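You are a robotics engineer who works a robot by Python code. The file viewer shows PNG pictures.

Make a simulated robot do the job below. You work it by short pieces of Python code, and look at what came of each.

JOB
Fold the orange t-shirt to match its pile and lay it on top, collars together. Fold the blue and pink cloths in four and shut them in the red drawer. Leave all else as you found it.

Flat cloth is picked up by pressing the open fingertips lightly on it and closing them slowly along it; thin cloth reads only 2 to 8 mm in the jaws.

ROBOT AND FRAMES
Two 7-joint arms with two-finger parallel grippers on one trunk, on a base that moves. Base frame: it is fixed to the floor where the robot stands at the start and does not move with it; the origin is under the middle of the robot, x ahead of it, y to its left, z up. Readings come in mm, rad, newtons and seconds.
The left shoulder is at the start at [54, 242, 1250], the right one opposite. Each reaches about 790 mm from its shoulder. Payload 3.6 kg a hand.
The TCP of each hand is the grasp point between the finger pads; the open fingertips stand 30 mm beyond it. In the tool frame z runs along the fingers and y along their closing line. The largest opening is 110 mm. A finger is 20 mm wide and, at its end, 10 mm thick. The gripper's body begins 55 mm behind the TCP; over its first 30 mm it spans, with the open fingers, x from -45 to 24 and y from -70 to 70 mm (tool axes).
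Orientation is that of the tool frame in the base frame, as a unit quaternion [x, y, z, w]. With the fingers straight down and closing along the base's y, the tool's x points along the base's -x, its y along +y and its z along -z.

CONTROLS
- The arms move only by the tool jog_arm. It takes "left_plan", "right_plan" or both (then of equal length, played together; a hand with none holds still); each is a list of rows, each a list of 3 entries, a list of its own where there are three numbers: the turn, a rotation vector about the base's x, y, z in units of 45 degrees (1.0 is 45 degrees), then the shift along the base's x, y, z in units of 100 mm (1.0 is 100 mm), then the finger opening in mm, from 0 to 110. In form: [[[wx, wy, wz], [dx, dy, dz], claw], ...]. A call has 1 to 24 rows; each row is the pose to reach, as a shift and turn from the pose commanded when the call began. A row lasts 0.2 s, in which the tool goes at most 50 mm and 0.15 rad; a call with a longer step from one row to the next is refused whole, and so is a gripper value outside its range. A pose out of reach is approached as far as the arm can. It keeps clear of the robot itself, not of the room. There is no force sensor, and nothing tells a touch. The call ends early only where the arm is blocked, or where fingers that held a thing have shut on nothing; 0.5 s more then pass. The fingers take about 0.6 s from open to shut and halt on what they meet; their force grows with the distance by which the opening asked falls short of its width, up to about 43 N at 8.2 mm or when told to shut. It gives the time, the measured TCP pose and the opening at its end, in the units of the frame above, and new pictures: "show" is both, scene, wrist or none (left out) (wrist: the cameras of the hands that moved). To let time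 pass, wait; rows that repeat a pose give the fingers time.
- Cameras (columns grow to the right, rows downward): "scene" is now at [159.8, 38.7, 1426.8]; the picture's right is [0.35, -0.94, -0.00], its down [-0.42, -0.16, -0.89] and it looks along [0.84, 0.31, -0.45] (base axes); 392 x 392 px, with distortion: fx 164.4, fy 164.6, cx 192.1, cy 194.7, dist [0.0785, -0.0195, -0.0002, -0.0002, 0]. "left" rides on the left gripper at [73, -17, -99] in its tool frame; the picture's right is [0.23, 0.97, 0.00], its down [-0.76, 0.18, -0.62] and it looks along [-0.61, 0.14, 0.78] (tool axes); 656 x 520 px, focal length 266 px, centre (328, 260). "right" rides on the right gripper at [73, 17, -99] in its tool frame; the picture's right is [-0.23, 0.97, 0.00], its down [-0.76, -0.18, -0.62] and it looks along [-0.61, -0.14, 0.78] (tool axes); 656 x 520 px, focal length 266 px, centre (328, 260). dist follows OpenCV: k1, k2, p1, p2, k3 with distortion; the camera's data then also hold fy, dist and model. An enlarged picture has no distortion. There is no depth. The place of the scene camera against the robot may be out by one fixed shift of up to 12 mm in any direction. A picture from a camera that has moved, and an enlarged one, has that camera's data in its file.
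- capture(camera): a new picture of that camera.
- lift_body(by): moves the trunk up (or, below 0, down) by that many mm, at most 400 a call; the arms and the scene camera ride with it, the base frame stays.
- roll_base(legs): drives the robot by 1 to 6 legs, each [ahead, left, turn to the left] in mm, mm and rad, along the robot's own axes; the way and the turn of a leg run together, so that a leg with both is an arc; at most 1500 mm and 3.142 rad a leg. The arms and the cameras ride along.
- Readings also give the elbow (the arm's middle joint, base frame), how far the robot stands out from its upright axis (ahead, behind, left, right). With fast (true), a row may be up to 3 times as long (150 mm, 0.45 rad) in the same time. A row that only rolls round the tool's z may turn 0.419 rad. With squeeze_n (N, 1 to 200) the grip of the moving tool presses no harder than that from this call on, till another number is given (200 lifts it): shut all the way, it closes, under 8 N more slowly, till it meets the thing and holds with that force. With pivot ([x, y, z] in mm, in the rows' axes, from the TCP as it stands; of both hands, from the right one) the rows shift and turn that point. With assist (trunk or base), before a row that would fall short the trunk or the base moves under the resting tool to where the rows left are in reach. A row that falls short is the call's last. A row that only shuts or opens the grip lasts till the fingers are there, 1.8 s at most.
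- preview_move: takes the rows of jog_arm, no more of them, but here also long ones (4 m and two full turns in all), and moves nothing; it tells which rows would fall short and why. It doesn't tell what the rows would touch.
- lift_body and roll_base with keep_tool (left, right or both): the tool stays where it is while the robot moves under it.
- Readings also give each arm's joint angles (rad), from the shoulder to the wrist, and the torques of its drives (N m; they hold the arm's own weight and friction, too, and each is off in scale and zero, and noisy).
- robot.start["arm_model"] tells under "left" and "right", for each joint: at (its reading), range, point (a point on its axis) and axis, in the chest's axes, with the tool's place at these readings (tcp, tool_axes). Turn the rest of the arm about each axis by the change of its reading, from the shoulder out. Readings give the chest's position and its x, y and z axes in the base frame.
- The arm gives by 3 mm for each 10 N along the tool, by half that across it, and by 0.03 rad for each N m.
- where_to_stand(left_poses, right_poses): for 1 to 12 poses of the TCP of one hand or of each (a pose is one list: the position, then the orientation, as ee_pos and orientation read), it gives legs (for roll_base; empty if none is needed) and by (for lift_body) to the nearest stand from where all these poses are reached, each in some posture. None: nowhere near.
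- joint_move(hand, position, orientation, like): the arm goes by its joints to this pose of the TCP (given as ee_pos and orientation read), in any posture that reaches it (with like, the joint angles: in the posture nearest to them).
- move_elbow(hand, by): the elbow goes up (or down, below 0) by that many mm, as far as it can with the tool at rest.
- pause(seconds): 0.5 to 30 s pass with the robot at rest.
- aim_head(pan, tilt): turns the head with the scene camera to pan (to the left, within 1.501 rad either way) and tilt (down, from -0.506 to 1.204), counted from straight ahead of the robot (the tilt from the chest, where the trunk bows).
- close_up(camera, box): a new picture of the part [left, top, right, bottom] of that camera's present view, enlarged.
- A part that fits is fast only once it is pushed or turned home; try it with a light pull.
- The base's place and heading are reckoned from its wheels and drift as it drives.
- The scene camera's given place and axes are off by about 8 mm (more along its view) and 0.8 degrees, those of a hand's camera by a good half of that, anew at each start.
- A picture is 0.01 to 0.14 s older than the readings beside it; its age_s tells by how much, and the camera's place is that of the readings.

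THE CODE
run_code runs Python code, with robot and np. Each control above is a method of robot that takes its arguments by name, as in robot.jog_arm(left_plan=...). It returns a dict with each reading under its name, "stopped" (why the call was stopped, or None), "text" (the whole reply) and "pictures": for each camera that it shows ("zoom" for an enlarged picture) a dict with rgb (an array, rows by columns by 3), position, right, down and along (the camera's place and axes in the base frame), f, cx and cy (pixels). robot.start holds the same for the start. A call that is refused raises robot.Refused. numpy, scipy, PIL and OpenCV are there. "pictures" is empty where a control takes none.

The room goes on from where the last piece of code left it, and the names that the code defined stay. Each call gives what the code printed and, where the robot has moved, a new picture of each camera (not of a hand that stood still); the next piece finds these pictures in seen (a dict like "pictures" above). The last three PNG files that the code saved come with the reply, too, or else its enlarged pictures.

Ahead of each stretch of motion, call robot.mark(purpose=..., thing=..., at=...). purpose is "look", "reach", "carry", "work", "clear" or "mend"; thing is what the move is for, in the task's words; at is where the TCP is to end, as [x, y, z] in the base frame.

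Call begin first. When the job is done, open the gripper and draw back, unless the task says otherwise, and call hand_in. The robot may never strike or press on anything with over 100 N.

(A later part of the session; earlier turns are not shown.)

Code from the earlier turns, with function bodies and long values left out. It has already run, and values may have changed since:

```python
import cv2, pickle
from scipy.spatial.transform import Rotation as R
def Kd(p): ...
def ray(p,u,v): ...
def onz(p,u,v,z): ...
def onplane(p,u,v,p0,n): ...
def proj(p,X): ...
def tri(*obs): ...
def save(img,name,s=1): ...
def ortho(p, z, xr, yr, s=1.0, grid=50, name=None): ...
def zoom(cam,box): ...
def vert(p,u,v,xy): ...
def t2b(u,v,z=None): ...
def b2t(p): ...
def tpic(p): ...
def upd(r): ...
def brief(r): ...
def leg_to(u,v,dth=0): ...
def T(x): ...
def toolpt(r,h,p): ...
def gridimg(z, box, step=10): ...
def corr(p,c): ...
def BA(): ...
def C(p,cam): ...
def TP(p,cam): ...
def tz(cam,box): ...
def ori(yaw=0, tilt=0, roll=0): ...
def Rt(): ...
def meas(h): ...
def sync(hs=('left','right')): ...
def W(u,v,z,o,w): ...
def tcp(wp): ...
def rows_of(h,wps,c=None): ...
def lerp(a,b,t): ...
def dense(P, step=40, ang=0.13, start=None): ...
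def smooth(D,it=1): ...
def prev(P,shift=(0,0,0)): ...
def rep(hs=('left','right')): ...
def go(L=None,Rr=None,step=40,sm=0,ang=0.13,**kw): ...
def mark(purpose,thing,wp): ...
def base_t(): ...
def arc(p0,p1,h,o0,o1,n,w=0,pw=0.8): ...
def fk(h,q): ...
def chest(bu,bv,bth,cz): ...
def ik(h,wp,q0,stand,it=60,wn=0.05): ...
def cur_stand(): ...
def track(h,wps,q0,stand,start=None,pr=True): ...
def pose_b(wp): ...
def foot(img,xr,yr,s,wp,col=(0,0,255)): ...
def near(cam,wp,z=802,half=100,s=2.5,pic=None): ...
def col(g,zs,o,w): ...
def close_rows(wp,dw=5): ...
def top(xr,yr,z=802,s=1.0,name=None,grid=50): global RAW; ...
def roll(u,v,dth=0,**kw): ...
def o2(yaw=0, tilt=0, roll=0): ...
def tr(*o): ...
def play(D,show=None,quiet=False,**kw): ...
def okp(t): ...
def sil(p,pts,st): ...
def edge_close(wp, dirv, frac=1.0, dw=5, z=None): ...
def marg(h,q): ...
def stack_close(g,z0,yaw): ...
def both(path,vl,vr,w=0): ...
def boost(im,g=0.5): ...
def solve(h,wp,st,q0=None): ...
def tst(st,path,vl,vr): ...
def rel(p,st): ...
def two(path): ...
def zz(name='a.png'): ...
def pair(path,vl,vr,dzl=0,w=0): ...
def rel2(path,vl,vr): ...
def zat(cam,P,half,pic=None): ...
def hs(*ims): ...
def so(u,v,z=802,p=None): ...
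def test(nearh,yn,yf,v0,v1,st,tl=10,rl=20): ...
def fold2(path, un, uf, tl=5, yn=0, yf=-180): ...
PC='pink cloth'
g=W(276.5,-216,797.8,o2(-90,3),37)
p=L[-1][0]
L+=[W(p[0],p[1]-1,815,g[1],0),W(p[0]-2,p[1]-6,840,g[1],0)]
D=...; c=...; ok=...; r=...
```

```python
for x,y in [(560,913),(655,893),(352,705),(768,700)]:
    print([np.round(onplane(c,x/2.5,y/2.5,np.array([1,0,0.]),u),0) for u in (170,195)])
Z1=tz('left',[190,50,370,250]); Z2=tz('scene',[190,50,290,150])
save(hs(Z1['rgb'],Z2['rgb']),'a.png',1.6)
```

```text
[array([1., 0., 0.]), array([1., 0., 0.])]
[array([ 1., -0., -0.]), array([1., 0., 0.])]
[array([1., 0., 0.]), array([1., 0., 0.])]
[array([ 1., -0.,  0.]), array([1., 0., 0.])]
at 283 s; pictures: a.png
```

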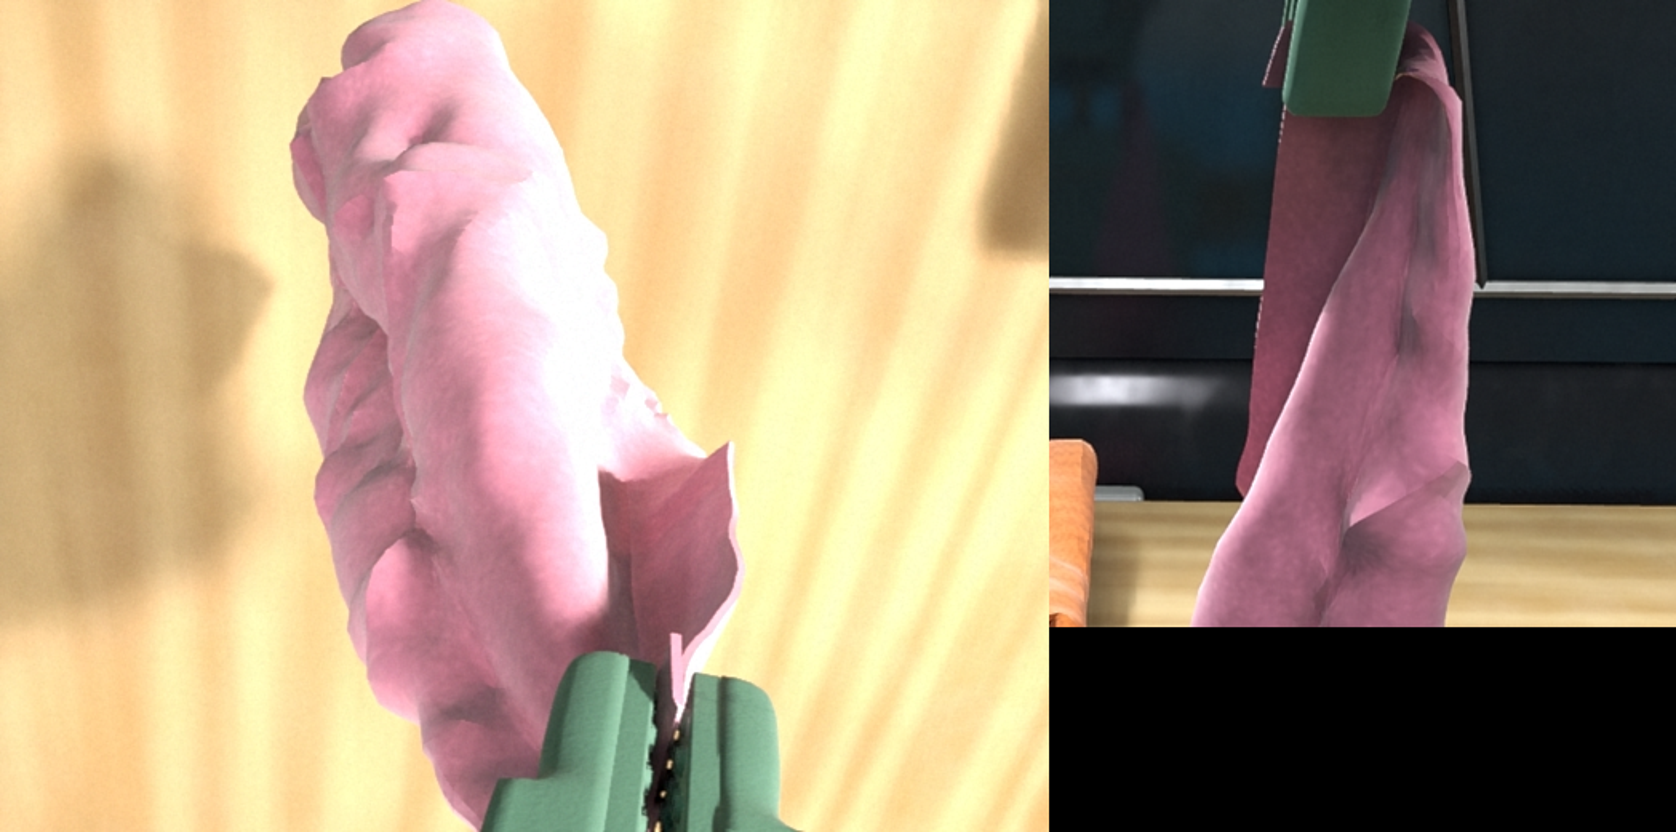

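```python
for x,y in [(560,913),(655,893),(352,705),(768,700)]:
    print([np.round(onplane(c,x/2.5,y/2.5,(u,0,0),np.array([1,0,0.])),0) for u in (170,195,220)])
tr((Z1,430/1.6,2/1.6),(c,352/2.5,705/2.5))
P={'left':[W(300,-450,1175,o2(-90,22,0),0),W(370,-470,1150,o2(-90,28,0),0),W(370,-470,1090,o2(-90,25,0),0),W(290,-470,1010,o2(-90,18,0),0),W(200,-470,920,o2(-90,12,0),0),W(110,-470,850,o2(-90,8,0),0),W(90,-470,840,o2(-90,6,0),0)]}
prev(P)
```

```text
[array([ 170., -469.,  792.]), array([ 195., -480.,  748.]), array([ 220., -490.,  704.])]
[array([ 170., -505.,  809.]), array([ 195., -519.,  767.]), array([ 220., -533.,  725.])]
[array([ 170., -378.,  927.]), array([ 195., -379.,  897.]), array([ 220., -380.,  867.])]
[array([ 170., -515.,  933.]), array([ 195., -530.,  903.]), array([ 220., -545.,  873.])]
[ 178.  -373.9  917.4] [4.3, 4.3]
left hand would fall short: row 2, 3 (row 2: joint 2 at its end (1 is at the shoulder); short by 33.0 mm and 0.052 rad; another posture of the arm reaches the last pose; with assist the robot looks for a place from which the rows are in reach)
at 285 s; pictures: scene
```

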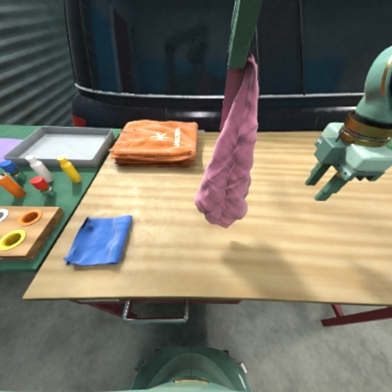

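```python
P={'left':[W(290,-415,1172,o2(-90,22,0),0),W(345,-415,1150,o2(-90,27,0),0),W(345,-415,1120,o2(-90,26,0),0),W(275,-420,1055,o2(-90,19,0),0),W(195,-425,980,o2(-90,12,0),0),W(115,-425,910,o2(-90,5,0),0),W(70,-425,880,o2(-90,0,0),0)]}
D=smooth(dense(P,22)); ok=okp(prev(D));print(len(D['left']))
if ok:
    mark('work',PC,P['left'][-1])
    r=play(D,show='wrist')
    img=top((100,480),(-600,-280),z=808,s=2.6,name='top.png')
```

```text
REFUSED the rows must be a list of 1 to 24 entries
28
at 285 s; pictures: none, as the robot has not moved
```

```python
D=smooth(dense(P,28)); print(len(D['left'])); ok=okp(prev(D))
if ok:
    mark('work',PC,P['left'][-1])
    r=play(D,show='wrist')
    img=top((100,480),(-600,-280),z=808,s=2.6,name='top.png')
```

```text
23
every row is in reach
left tip [  69.6 -424.9  880.4] err [-0.4  0.1  0.4] rot [0.1 0.1 0.2] w 2.8 tq [14.23, 1.56, 7.57, -2.18, 0.02, -0.1, -0.09] elb [ 127. -149. 1162.]
at 290 s; pictures: scene, left, top.png
```

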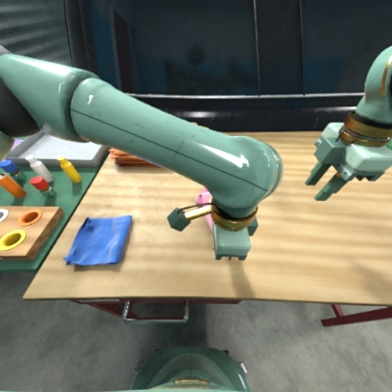

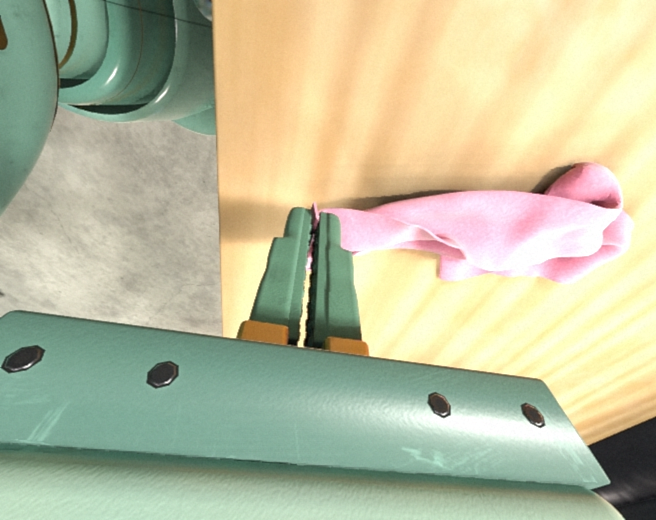

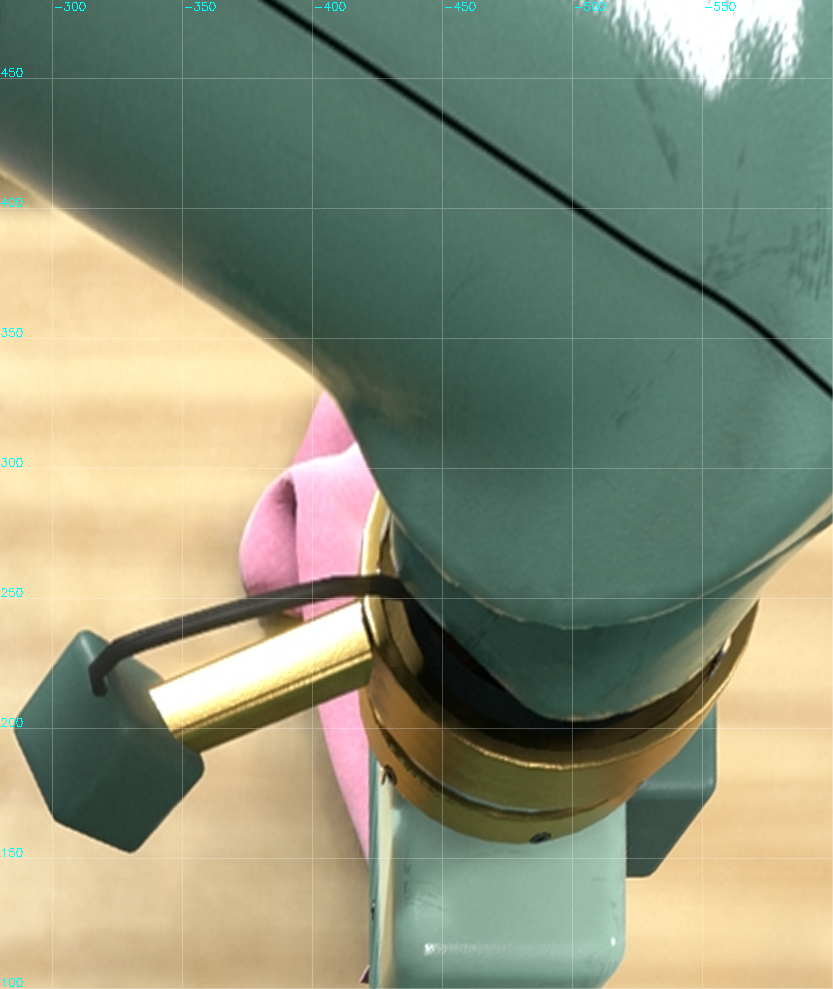

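```python
P={'right':[W(250,-540,945,o2(90,0),40),W(290,-420,925,o2(90,0),50)]}
D=smooth(dense(P,40)); ok=okp(prev(D))
if ok:
    mark('reach',PC,P['right'][-1])
    r=play(D,show='wrist')
    a=zat('left',(290,-450,810),120); b=zat('right',(280,-450,810),170)
    save(hs(a['rgb'],b['rgb']),'a.png',1.4)
```

```text
every row is in reach
right tip [ 288.9 -419.6  925.4] err [-1.1  0.4  0.4] rot [-0.1  0.3  0. ] w 50.1 tq [17.14, 0.22, 7.65, 0.51, -0.05, 0.09, 0.05] elb [ 131. -650. 1072.]
at 292 s; pictures: scene, right, a.png
```

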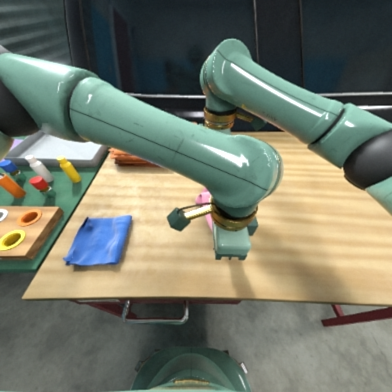

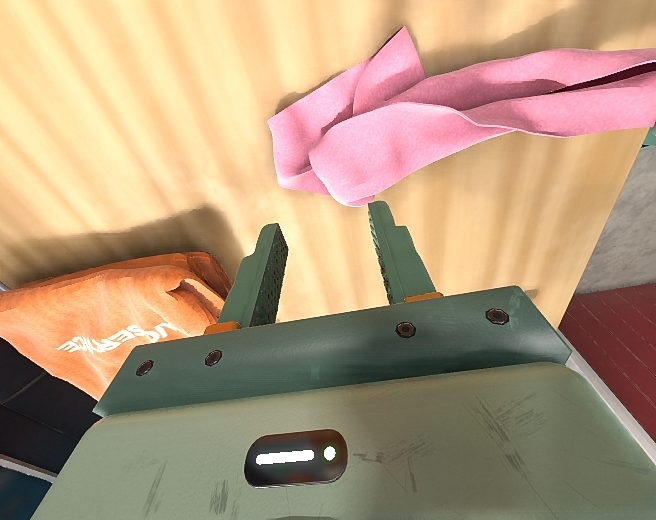

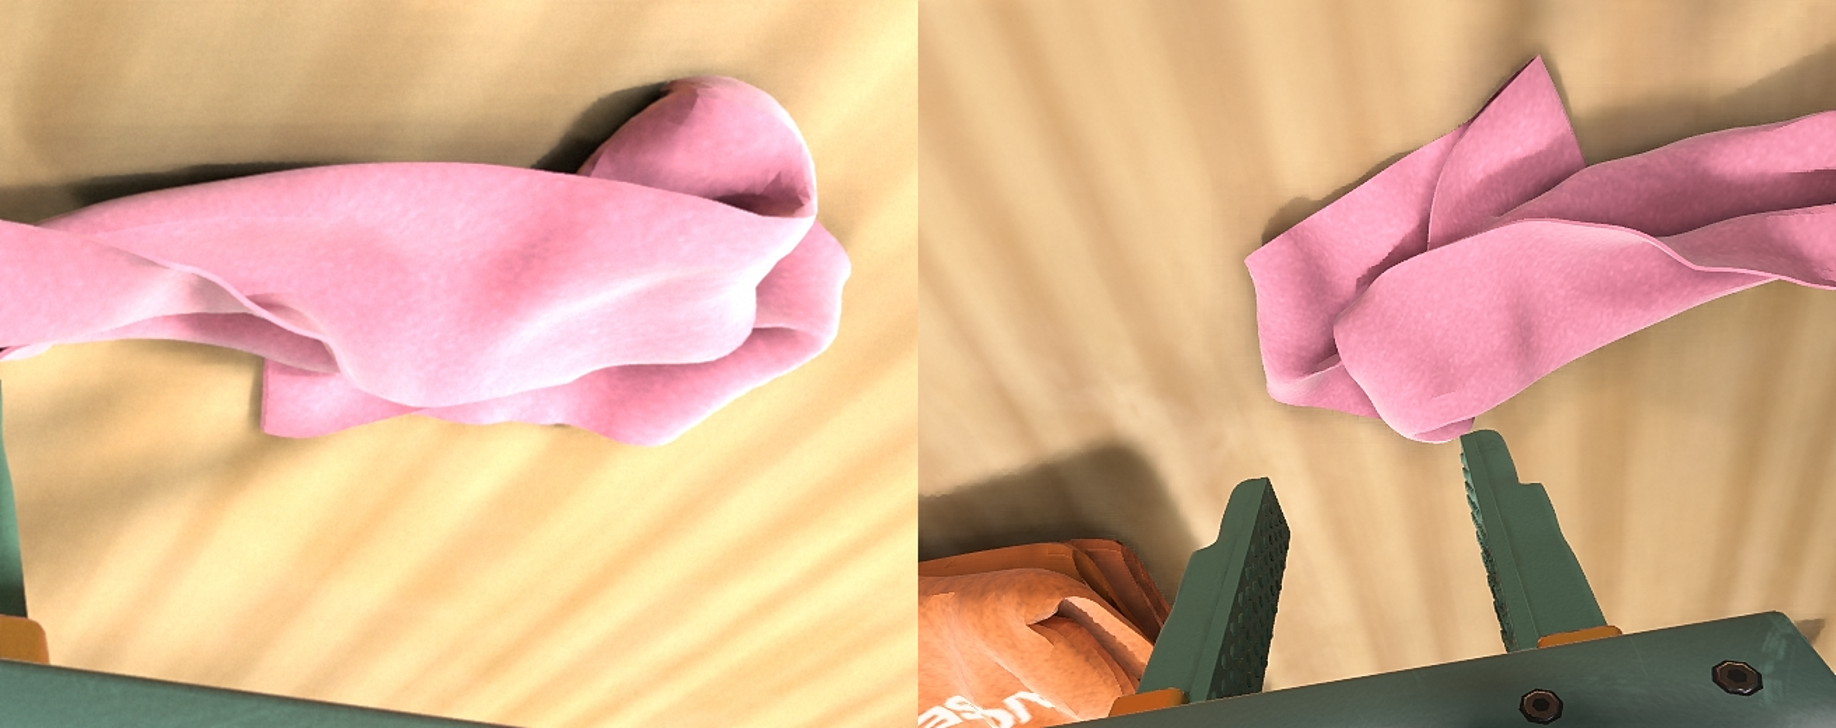

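```python
Z1=tz('right',[255,10,455,210]); Z2=tz('right',[440,10,656,170])
save(hs(Z1['rgb'],Z2['rgb']),'a.png',1.5)
Z3=tz('right',[335,15,445,115]); Z4=tz('left',[420,200,530,300])
save(hs(Z3['rgb'],Z4['rgb']),'b.png',1.4)
pr=TP(seen['right'],'right')
save(ortho(pr,808,(100,400),(-560,-330),s=3.2,grid=25),'c.png')
tr((b,(1538-918)/1.4,55/1.4),(a,263/1.4,430/1.4)); tr((b,(1246-918)/1.4,260/1.4),(a,660/1.4,445/1.4))
```

```text
[ 210.6 -502.8  799. ] [2.5, 2.5]
[ 326.8 -469.7  811.8] [4.5, 4.5]
at 292 s; pictures: a.png, b.png, c.png
```

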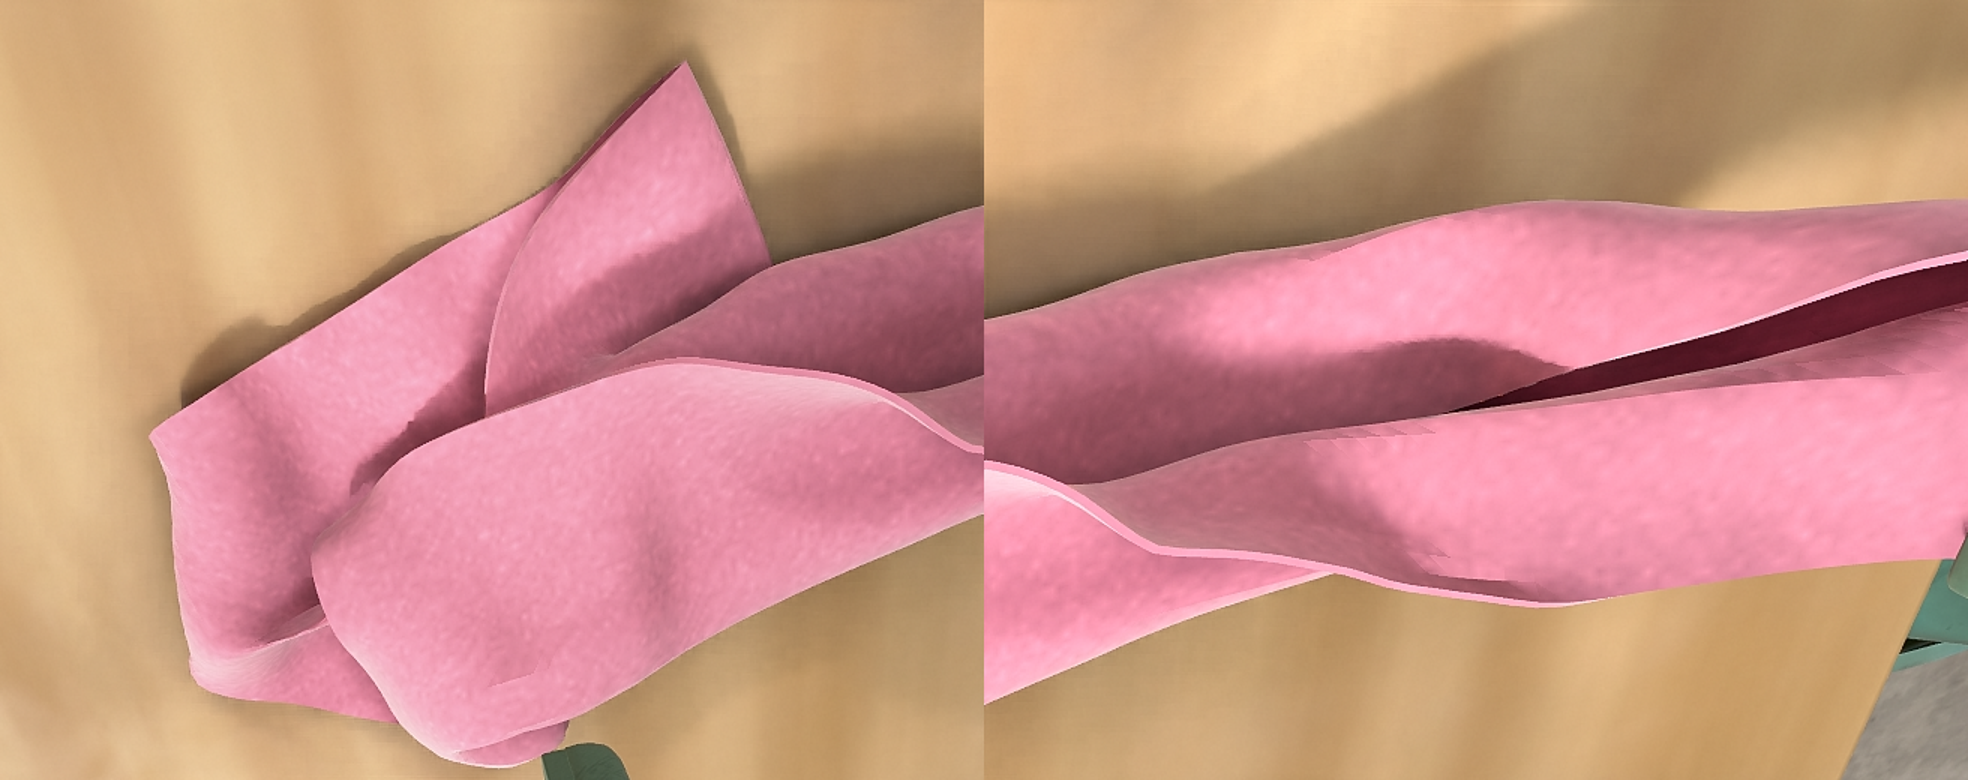

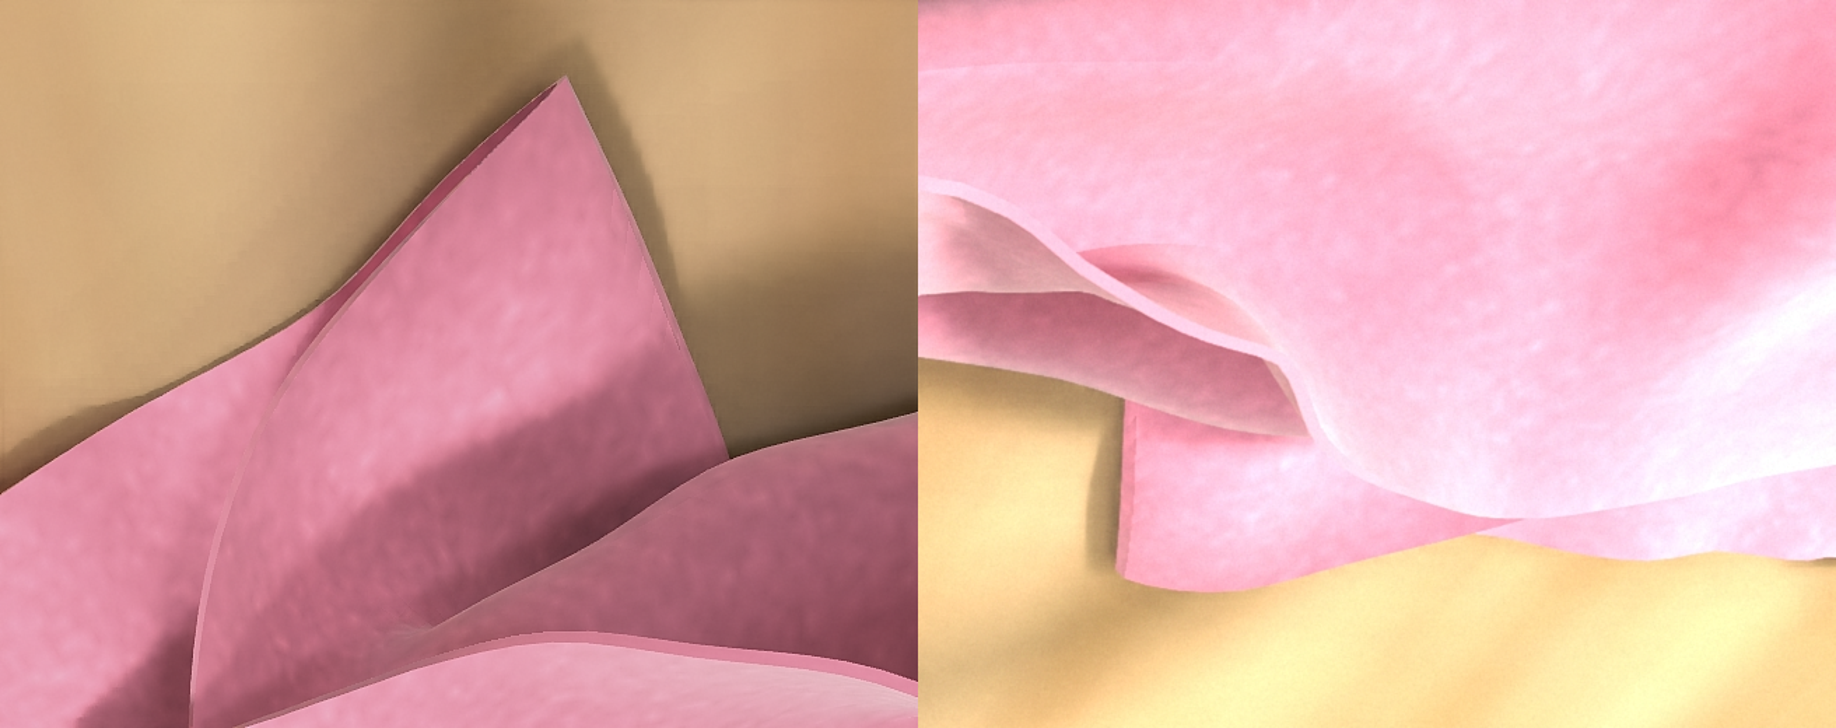

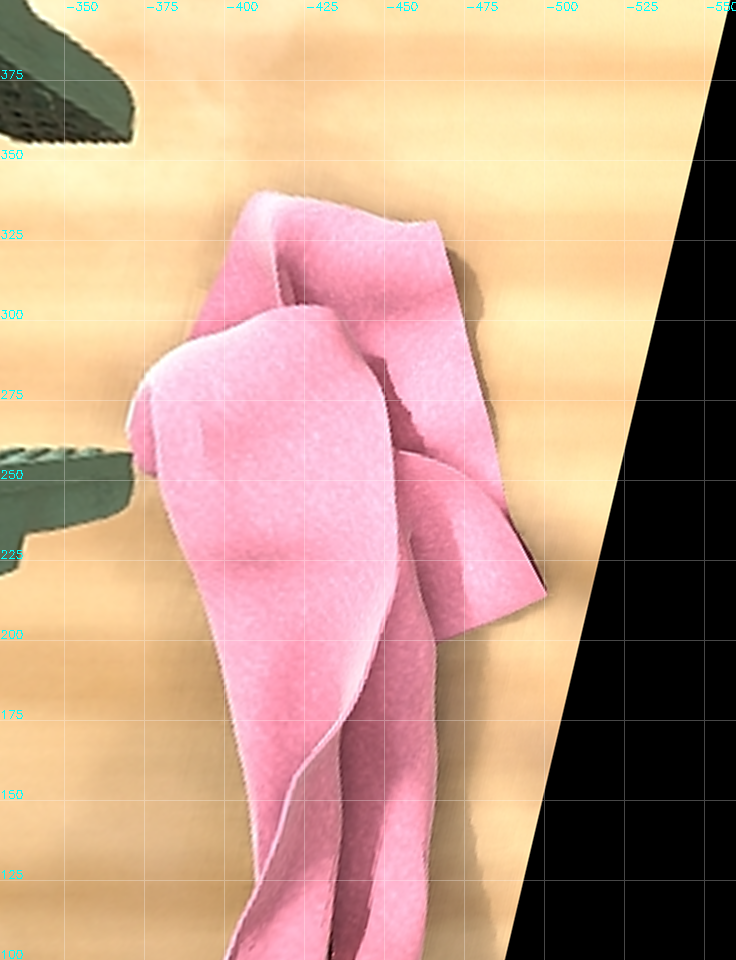

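```python
P={'right':[W(320,-432,900,o2(135,0),50),W(335,-440,868,o2(180,0),60)]}
D=smooth(dense(P,40)); ok=okp(prev(D))
pr_old=pr
if ok:
    mark('reach',PC,P['right'][-1])
    r=play(D,show='wrist')
    b=zat('right',(295,-430,815),110)
    save(b['rgb'],'a.png',2)
```

```text
every row is in reach
right tip [ 334.8 -440.1  867.7] err [-0.2 -0.1 -0.3] rot [ 0.2 -0.   0.1] w 60.3 tq [17.16, -1.44, 5.5, 3.22, 0.01, 0.06, 0.09] elb [ 121. -616. 1004.]
at 295 s; pictures: scene, right, a.png
```

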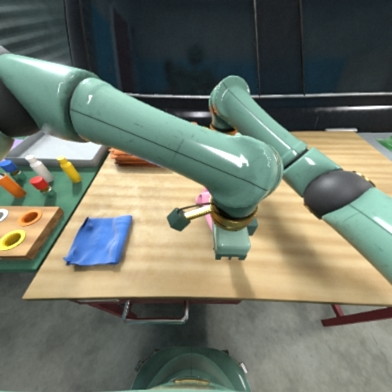

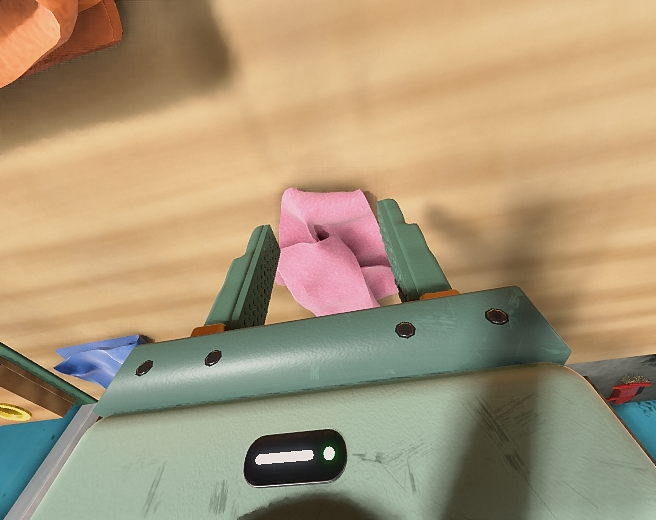

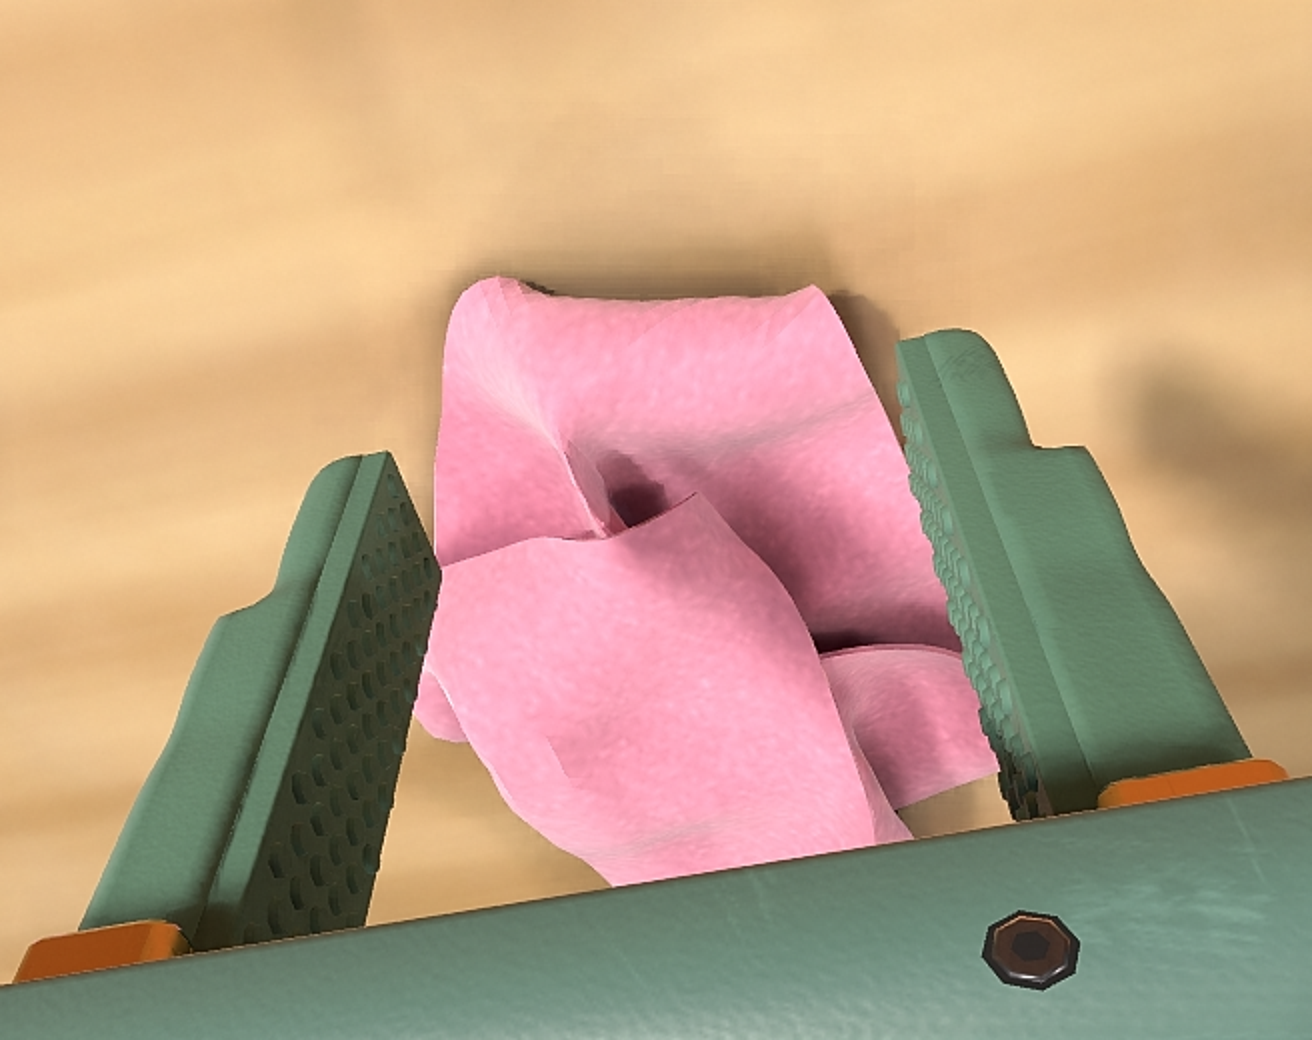

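```python
tr((b,695/2,493/2),(Z1,312/1.5,552/1.5))
def epi(pa,x,y,pb,zs=range(802,845,6)):
    im=pb['rgb'].copy()
    for z in zs:
        X=onz(pa,x,y,z);q=proj(pb,[X])[0]
        cv2.circle(im,(int(q[0]),int(q[1])),2,(0,0,255),-1);cv2.putText(im,str(z),(int(q[0])+3,int(q[1])),0,0.3,(0,0,0),1)
    return im
save(hs(epi(b,695/2,493/2,Z1),epi(b,695/2,493/2,a)),'a.png',1.4)
save(hs(epi(b,818/2,655/2,Z1),epi(b,818/2,655/2,a)),'b.png',1.4)
save(hs(epi(b,560/2,537/2,Z1),epi(b,560/2,537/2,a)),'c.png',1.4)
```

```text
[ 301.8 -437.6  819.3] [0.9, 0.9]
at 295 s; pictures: a.png, b.png, c.png
```

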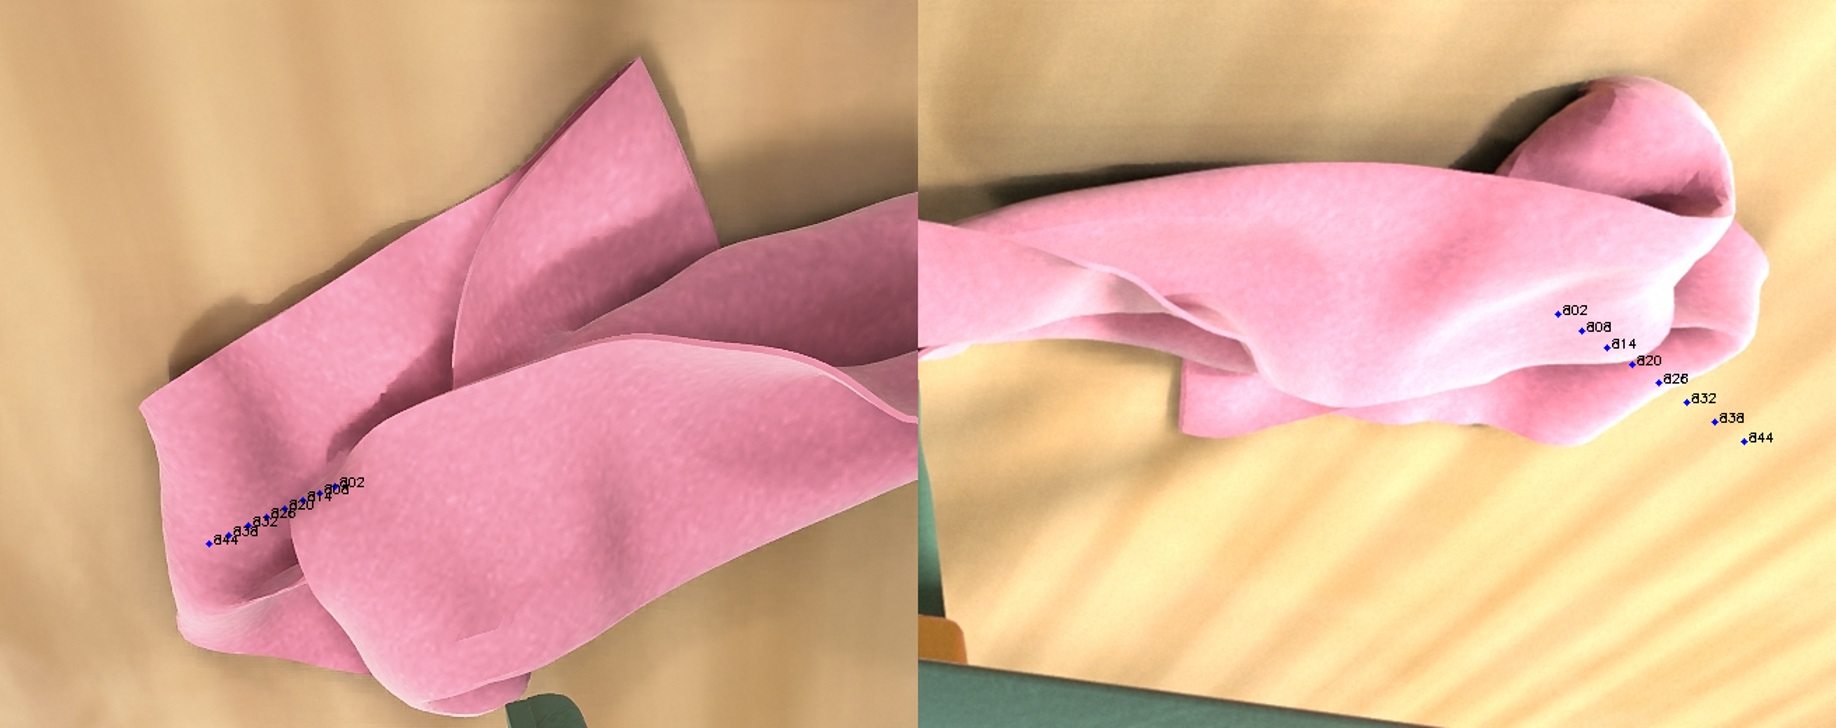

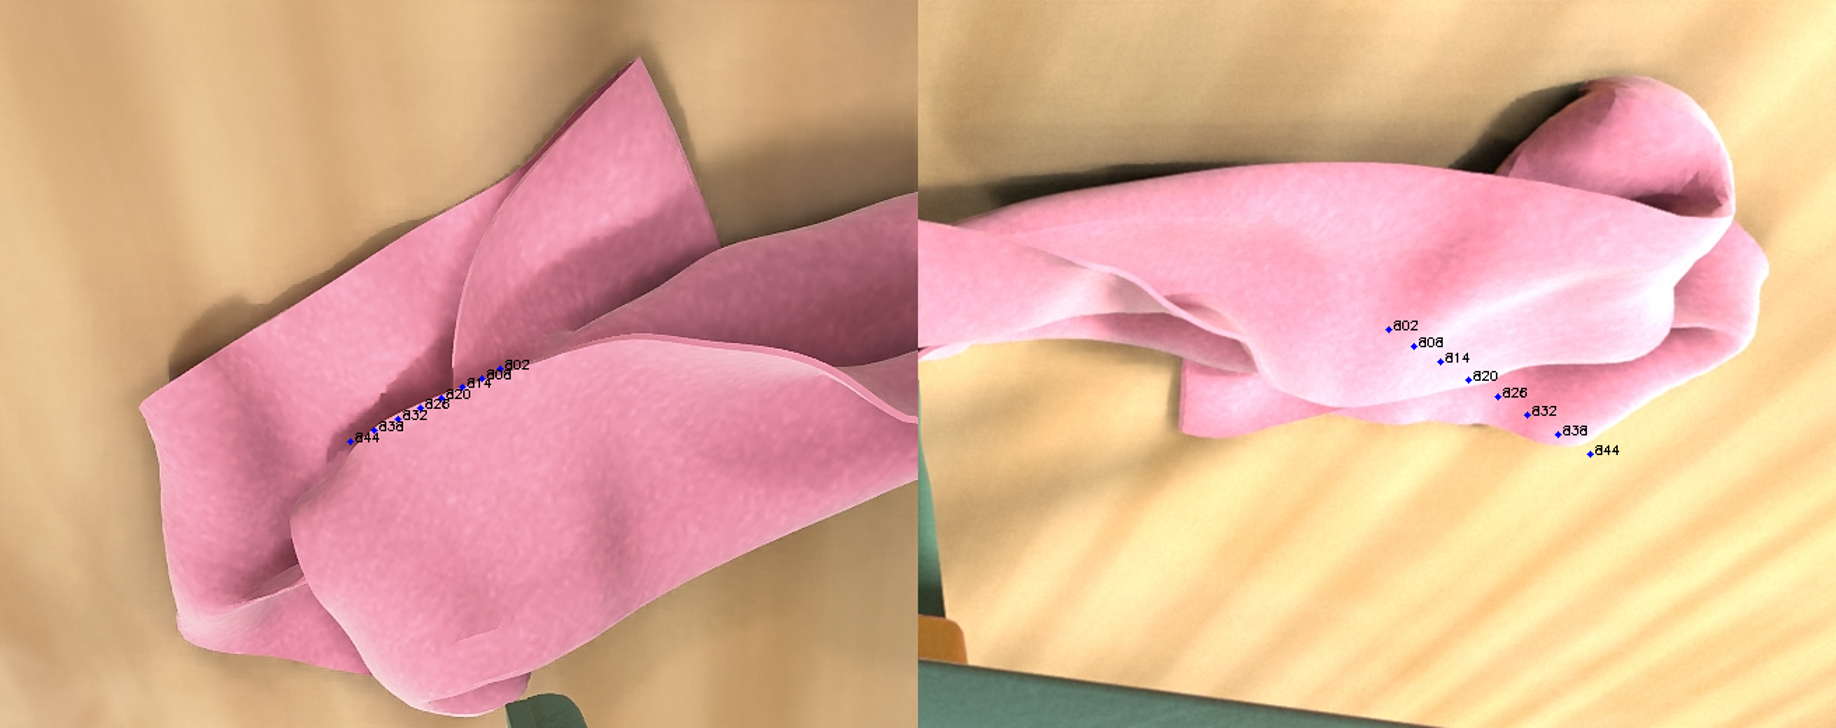

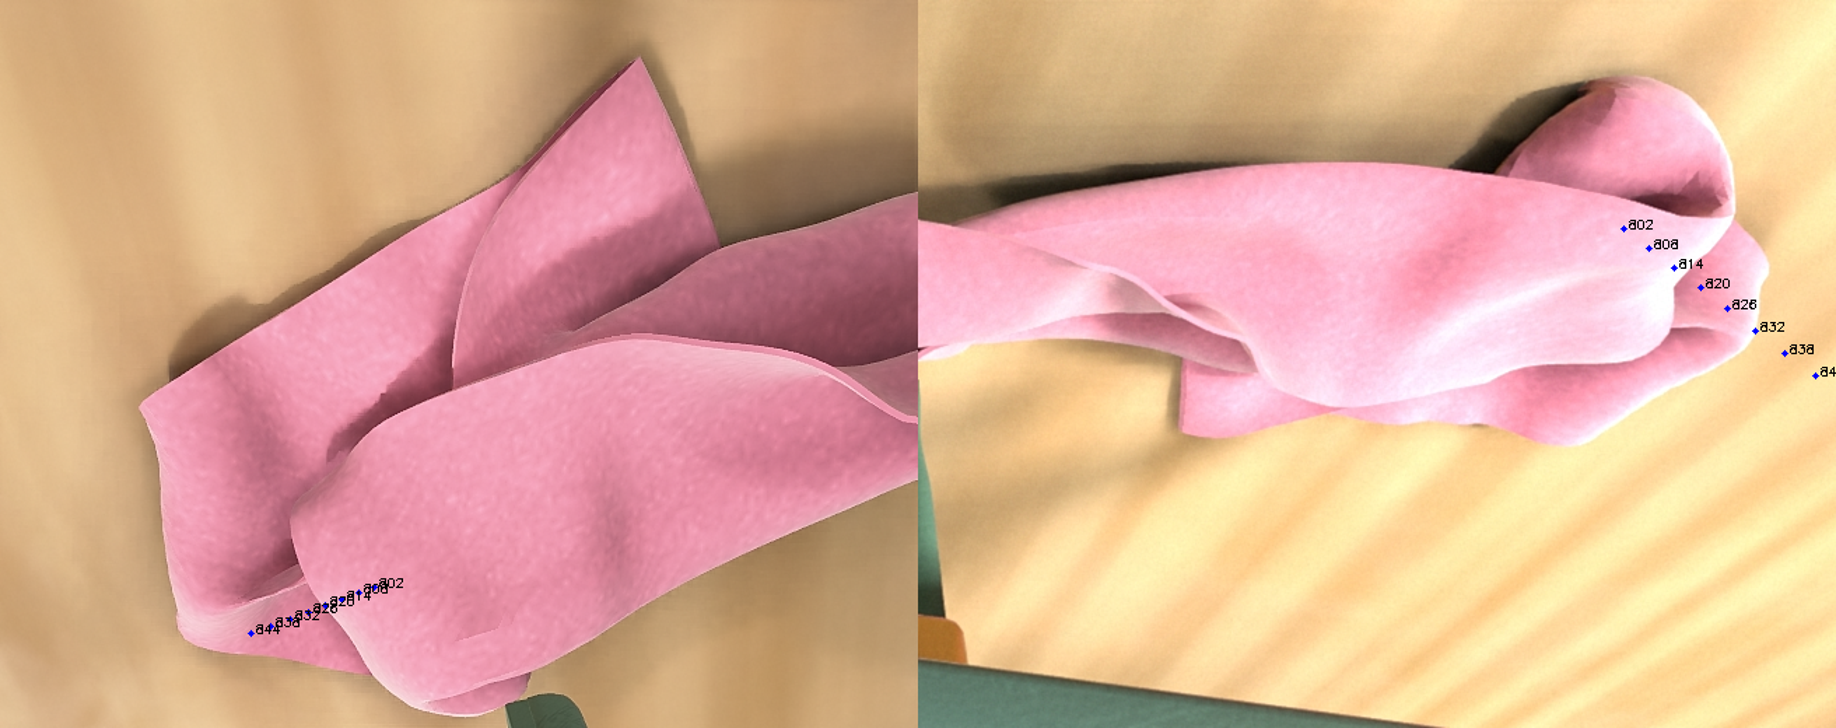

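```python
ang=np.radians(22);dd=np.array([np.cos(ang),np.sin(ang),0]);nn=np.array([-np.sin(ang),np.cos(ang),0]);ro=np.radians(28)
oP=R.from_rotvec(dd*ro)*o2(202);cc=nn*np.cos(ro)+np.array([0,0,np.sin(ro)])
E=np.array([287.5,-443.5,0])
def scoop(x,z,w,wc=None): 
    p=E+x*nn+np.array([0,0,z])+cc*w/2
    return (p,oP,float(w if wc is None else wc))
g=scoop(-8,812,33)
P={'right':[scoop(-10,845,36),scoop(-8,824,33),g]}
D=dense(P,30); ok=okp(prev(D)); print(g[0],len(D['right']))
if ok:
    mark('reach',PC,g)
    r=play(D,show='wrist')
    b2=zat('right',g[0],70); a2=zat('left',g[0],60)
    save(hs(b2['rgb'],a2['rgb']),'a.png',1.4)
```

```text
every row is in reach
[ 285.03934591 -437.40966742  819.74628079] 7
right tip [ 284.2 -437.2  819.6] err [-0.9  0.2 -0.2] rot [ 0.3  0.2 -0.2] w 32.9 tq [15.69, -1.49, 4.34, 4.61, 0.3, 0.5, 0.03] elb [  75. -653.  920.]
at 297 s; pictures: scene, right, a.png
```

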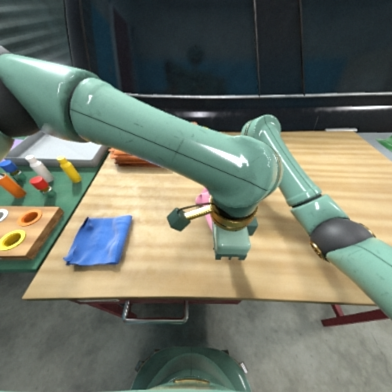

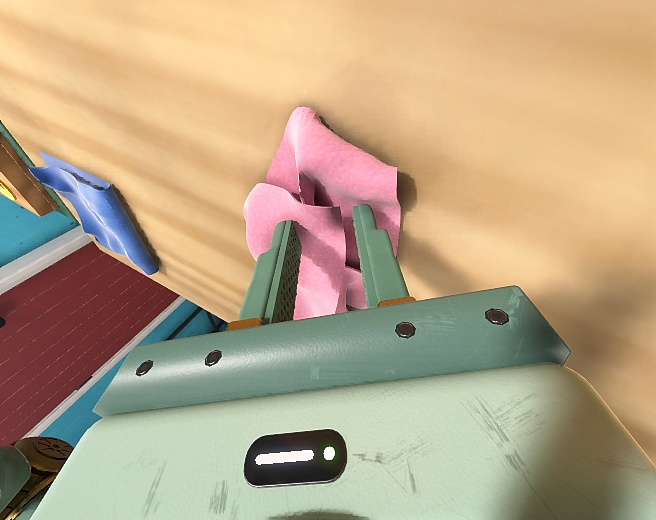

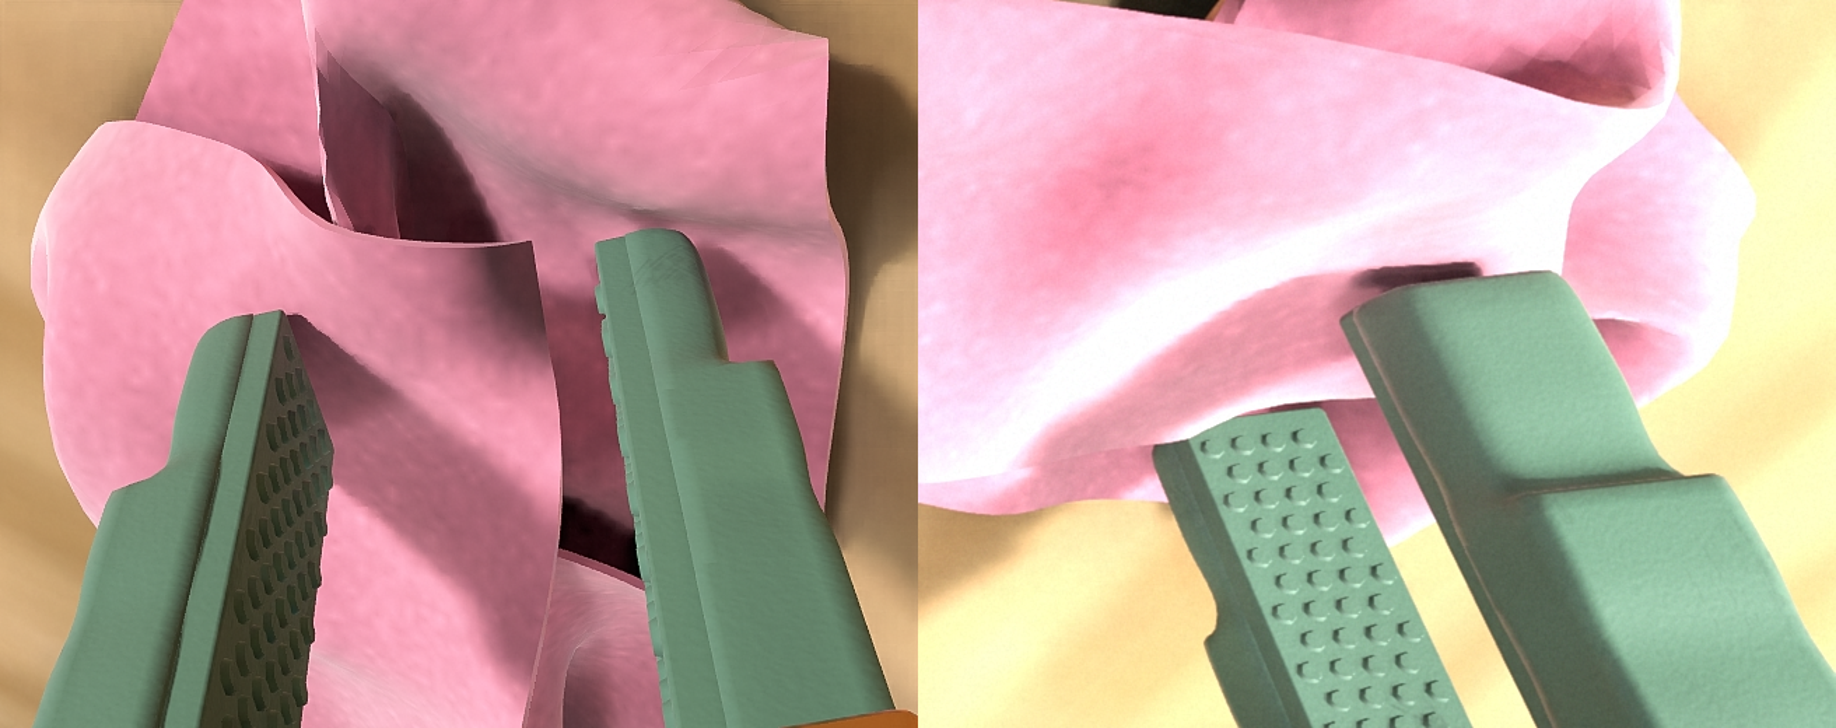

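```python
Rr=[scoop(-3,811.5,30),scoop(2,811.5,26),scoop(6,812,21),scoop(9,812.5,16),scoop(13,814,4,0),scoop(13,814,4,0),scoop(13,814,4,0)]
p=Rr[-1][0]
Rr+=[(p+np.array([0,-3,15.]),oP,0.),(p+np.array([0,-8,38.]),oP,0.)]
mark('work',PC,Rr[-1])
r=play({'right':Rr},show='wrist')
b2=zat('right',Rr[-1][0],90); a2=zat('left',Rr[-1][0],80)
save(hs(b2['rgb'],a2['rgb']),'a.png',1.4)
```

```text
right tip [ 281.5 -438.3  853.1] err [-0.4 -0.4  0.1] rot [ 0.2  0.3 -0.2] w 3.0 tq [16.64, -0.78, 4.55, 3.73, 0.48, 0.34, -0.04] elb [  85. -665.  939.]
at 299 s; pictures: scene, right, a.png
```

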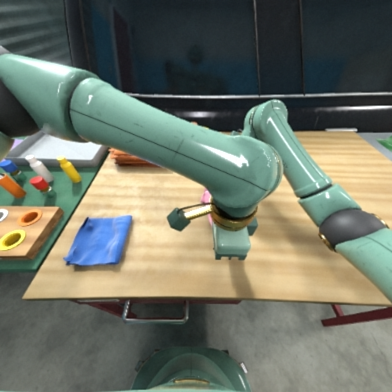

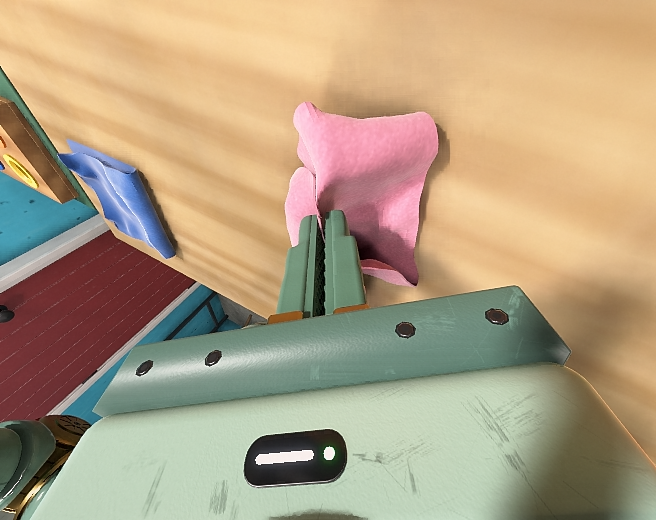

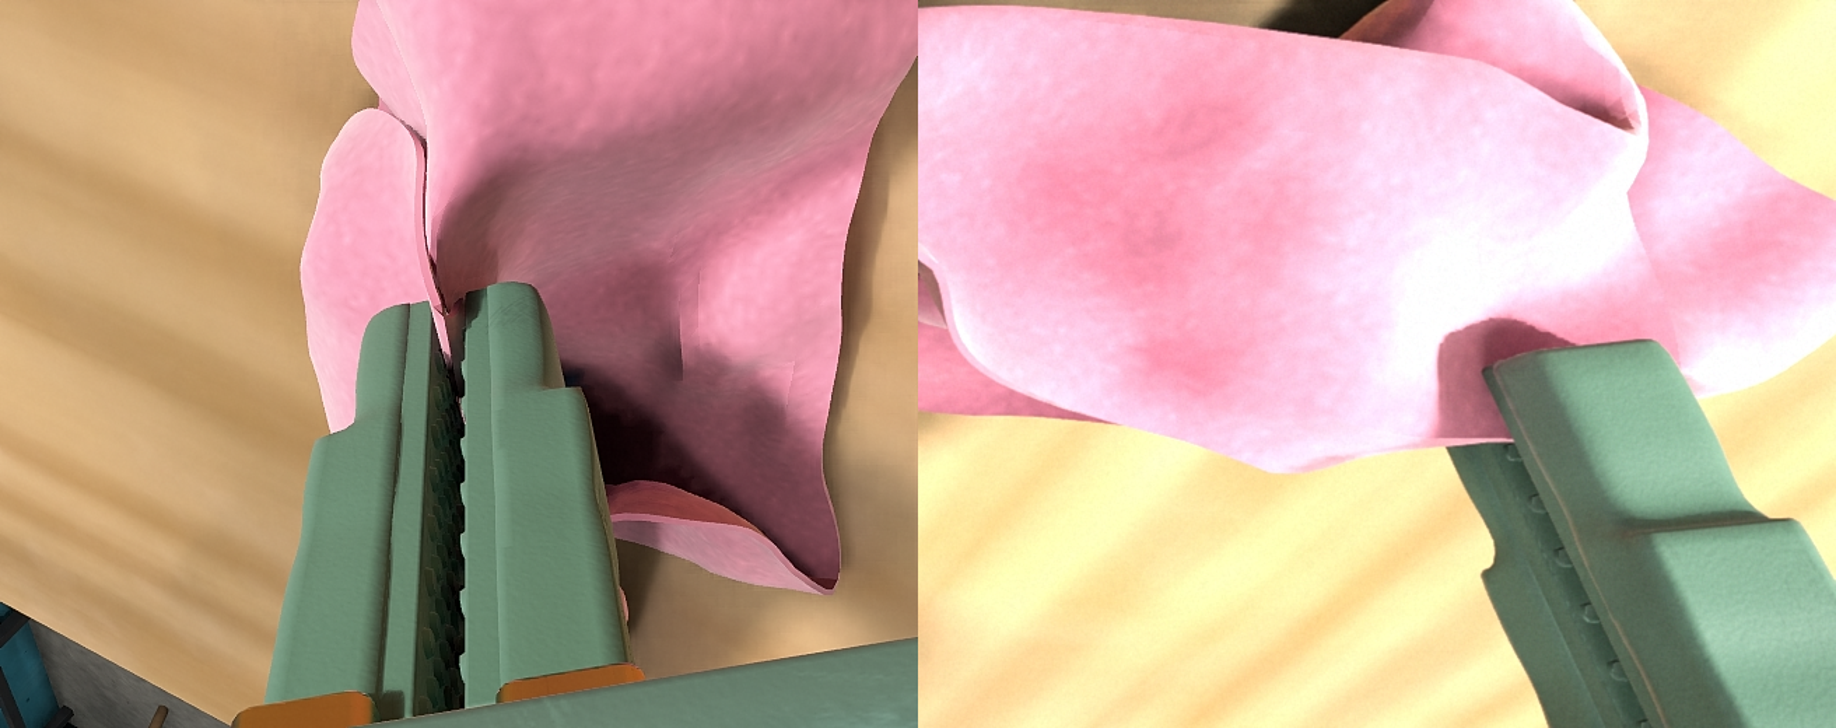

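```python
b3=tz('right',[280,165,370,245]); save(b3['rgb'],'a.png',2)
a3=zat('left',Rr[-1][0],40); save(a3['rgb'],'b.png',1.6)
```

```text
at 299 s; pictures: a.png, b.png
```

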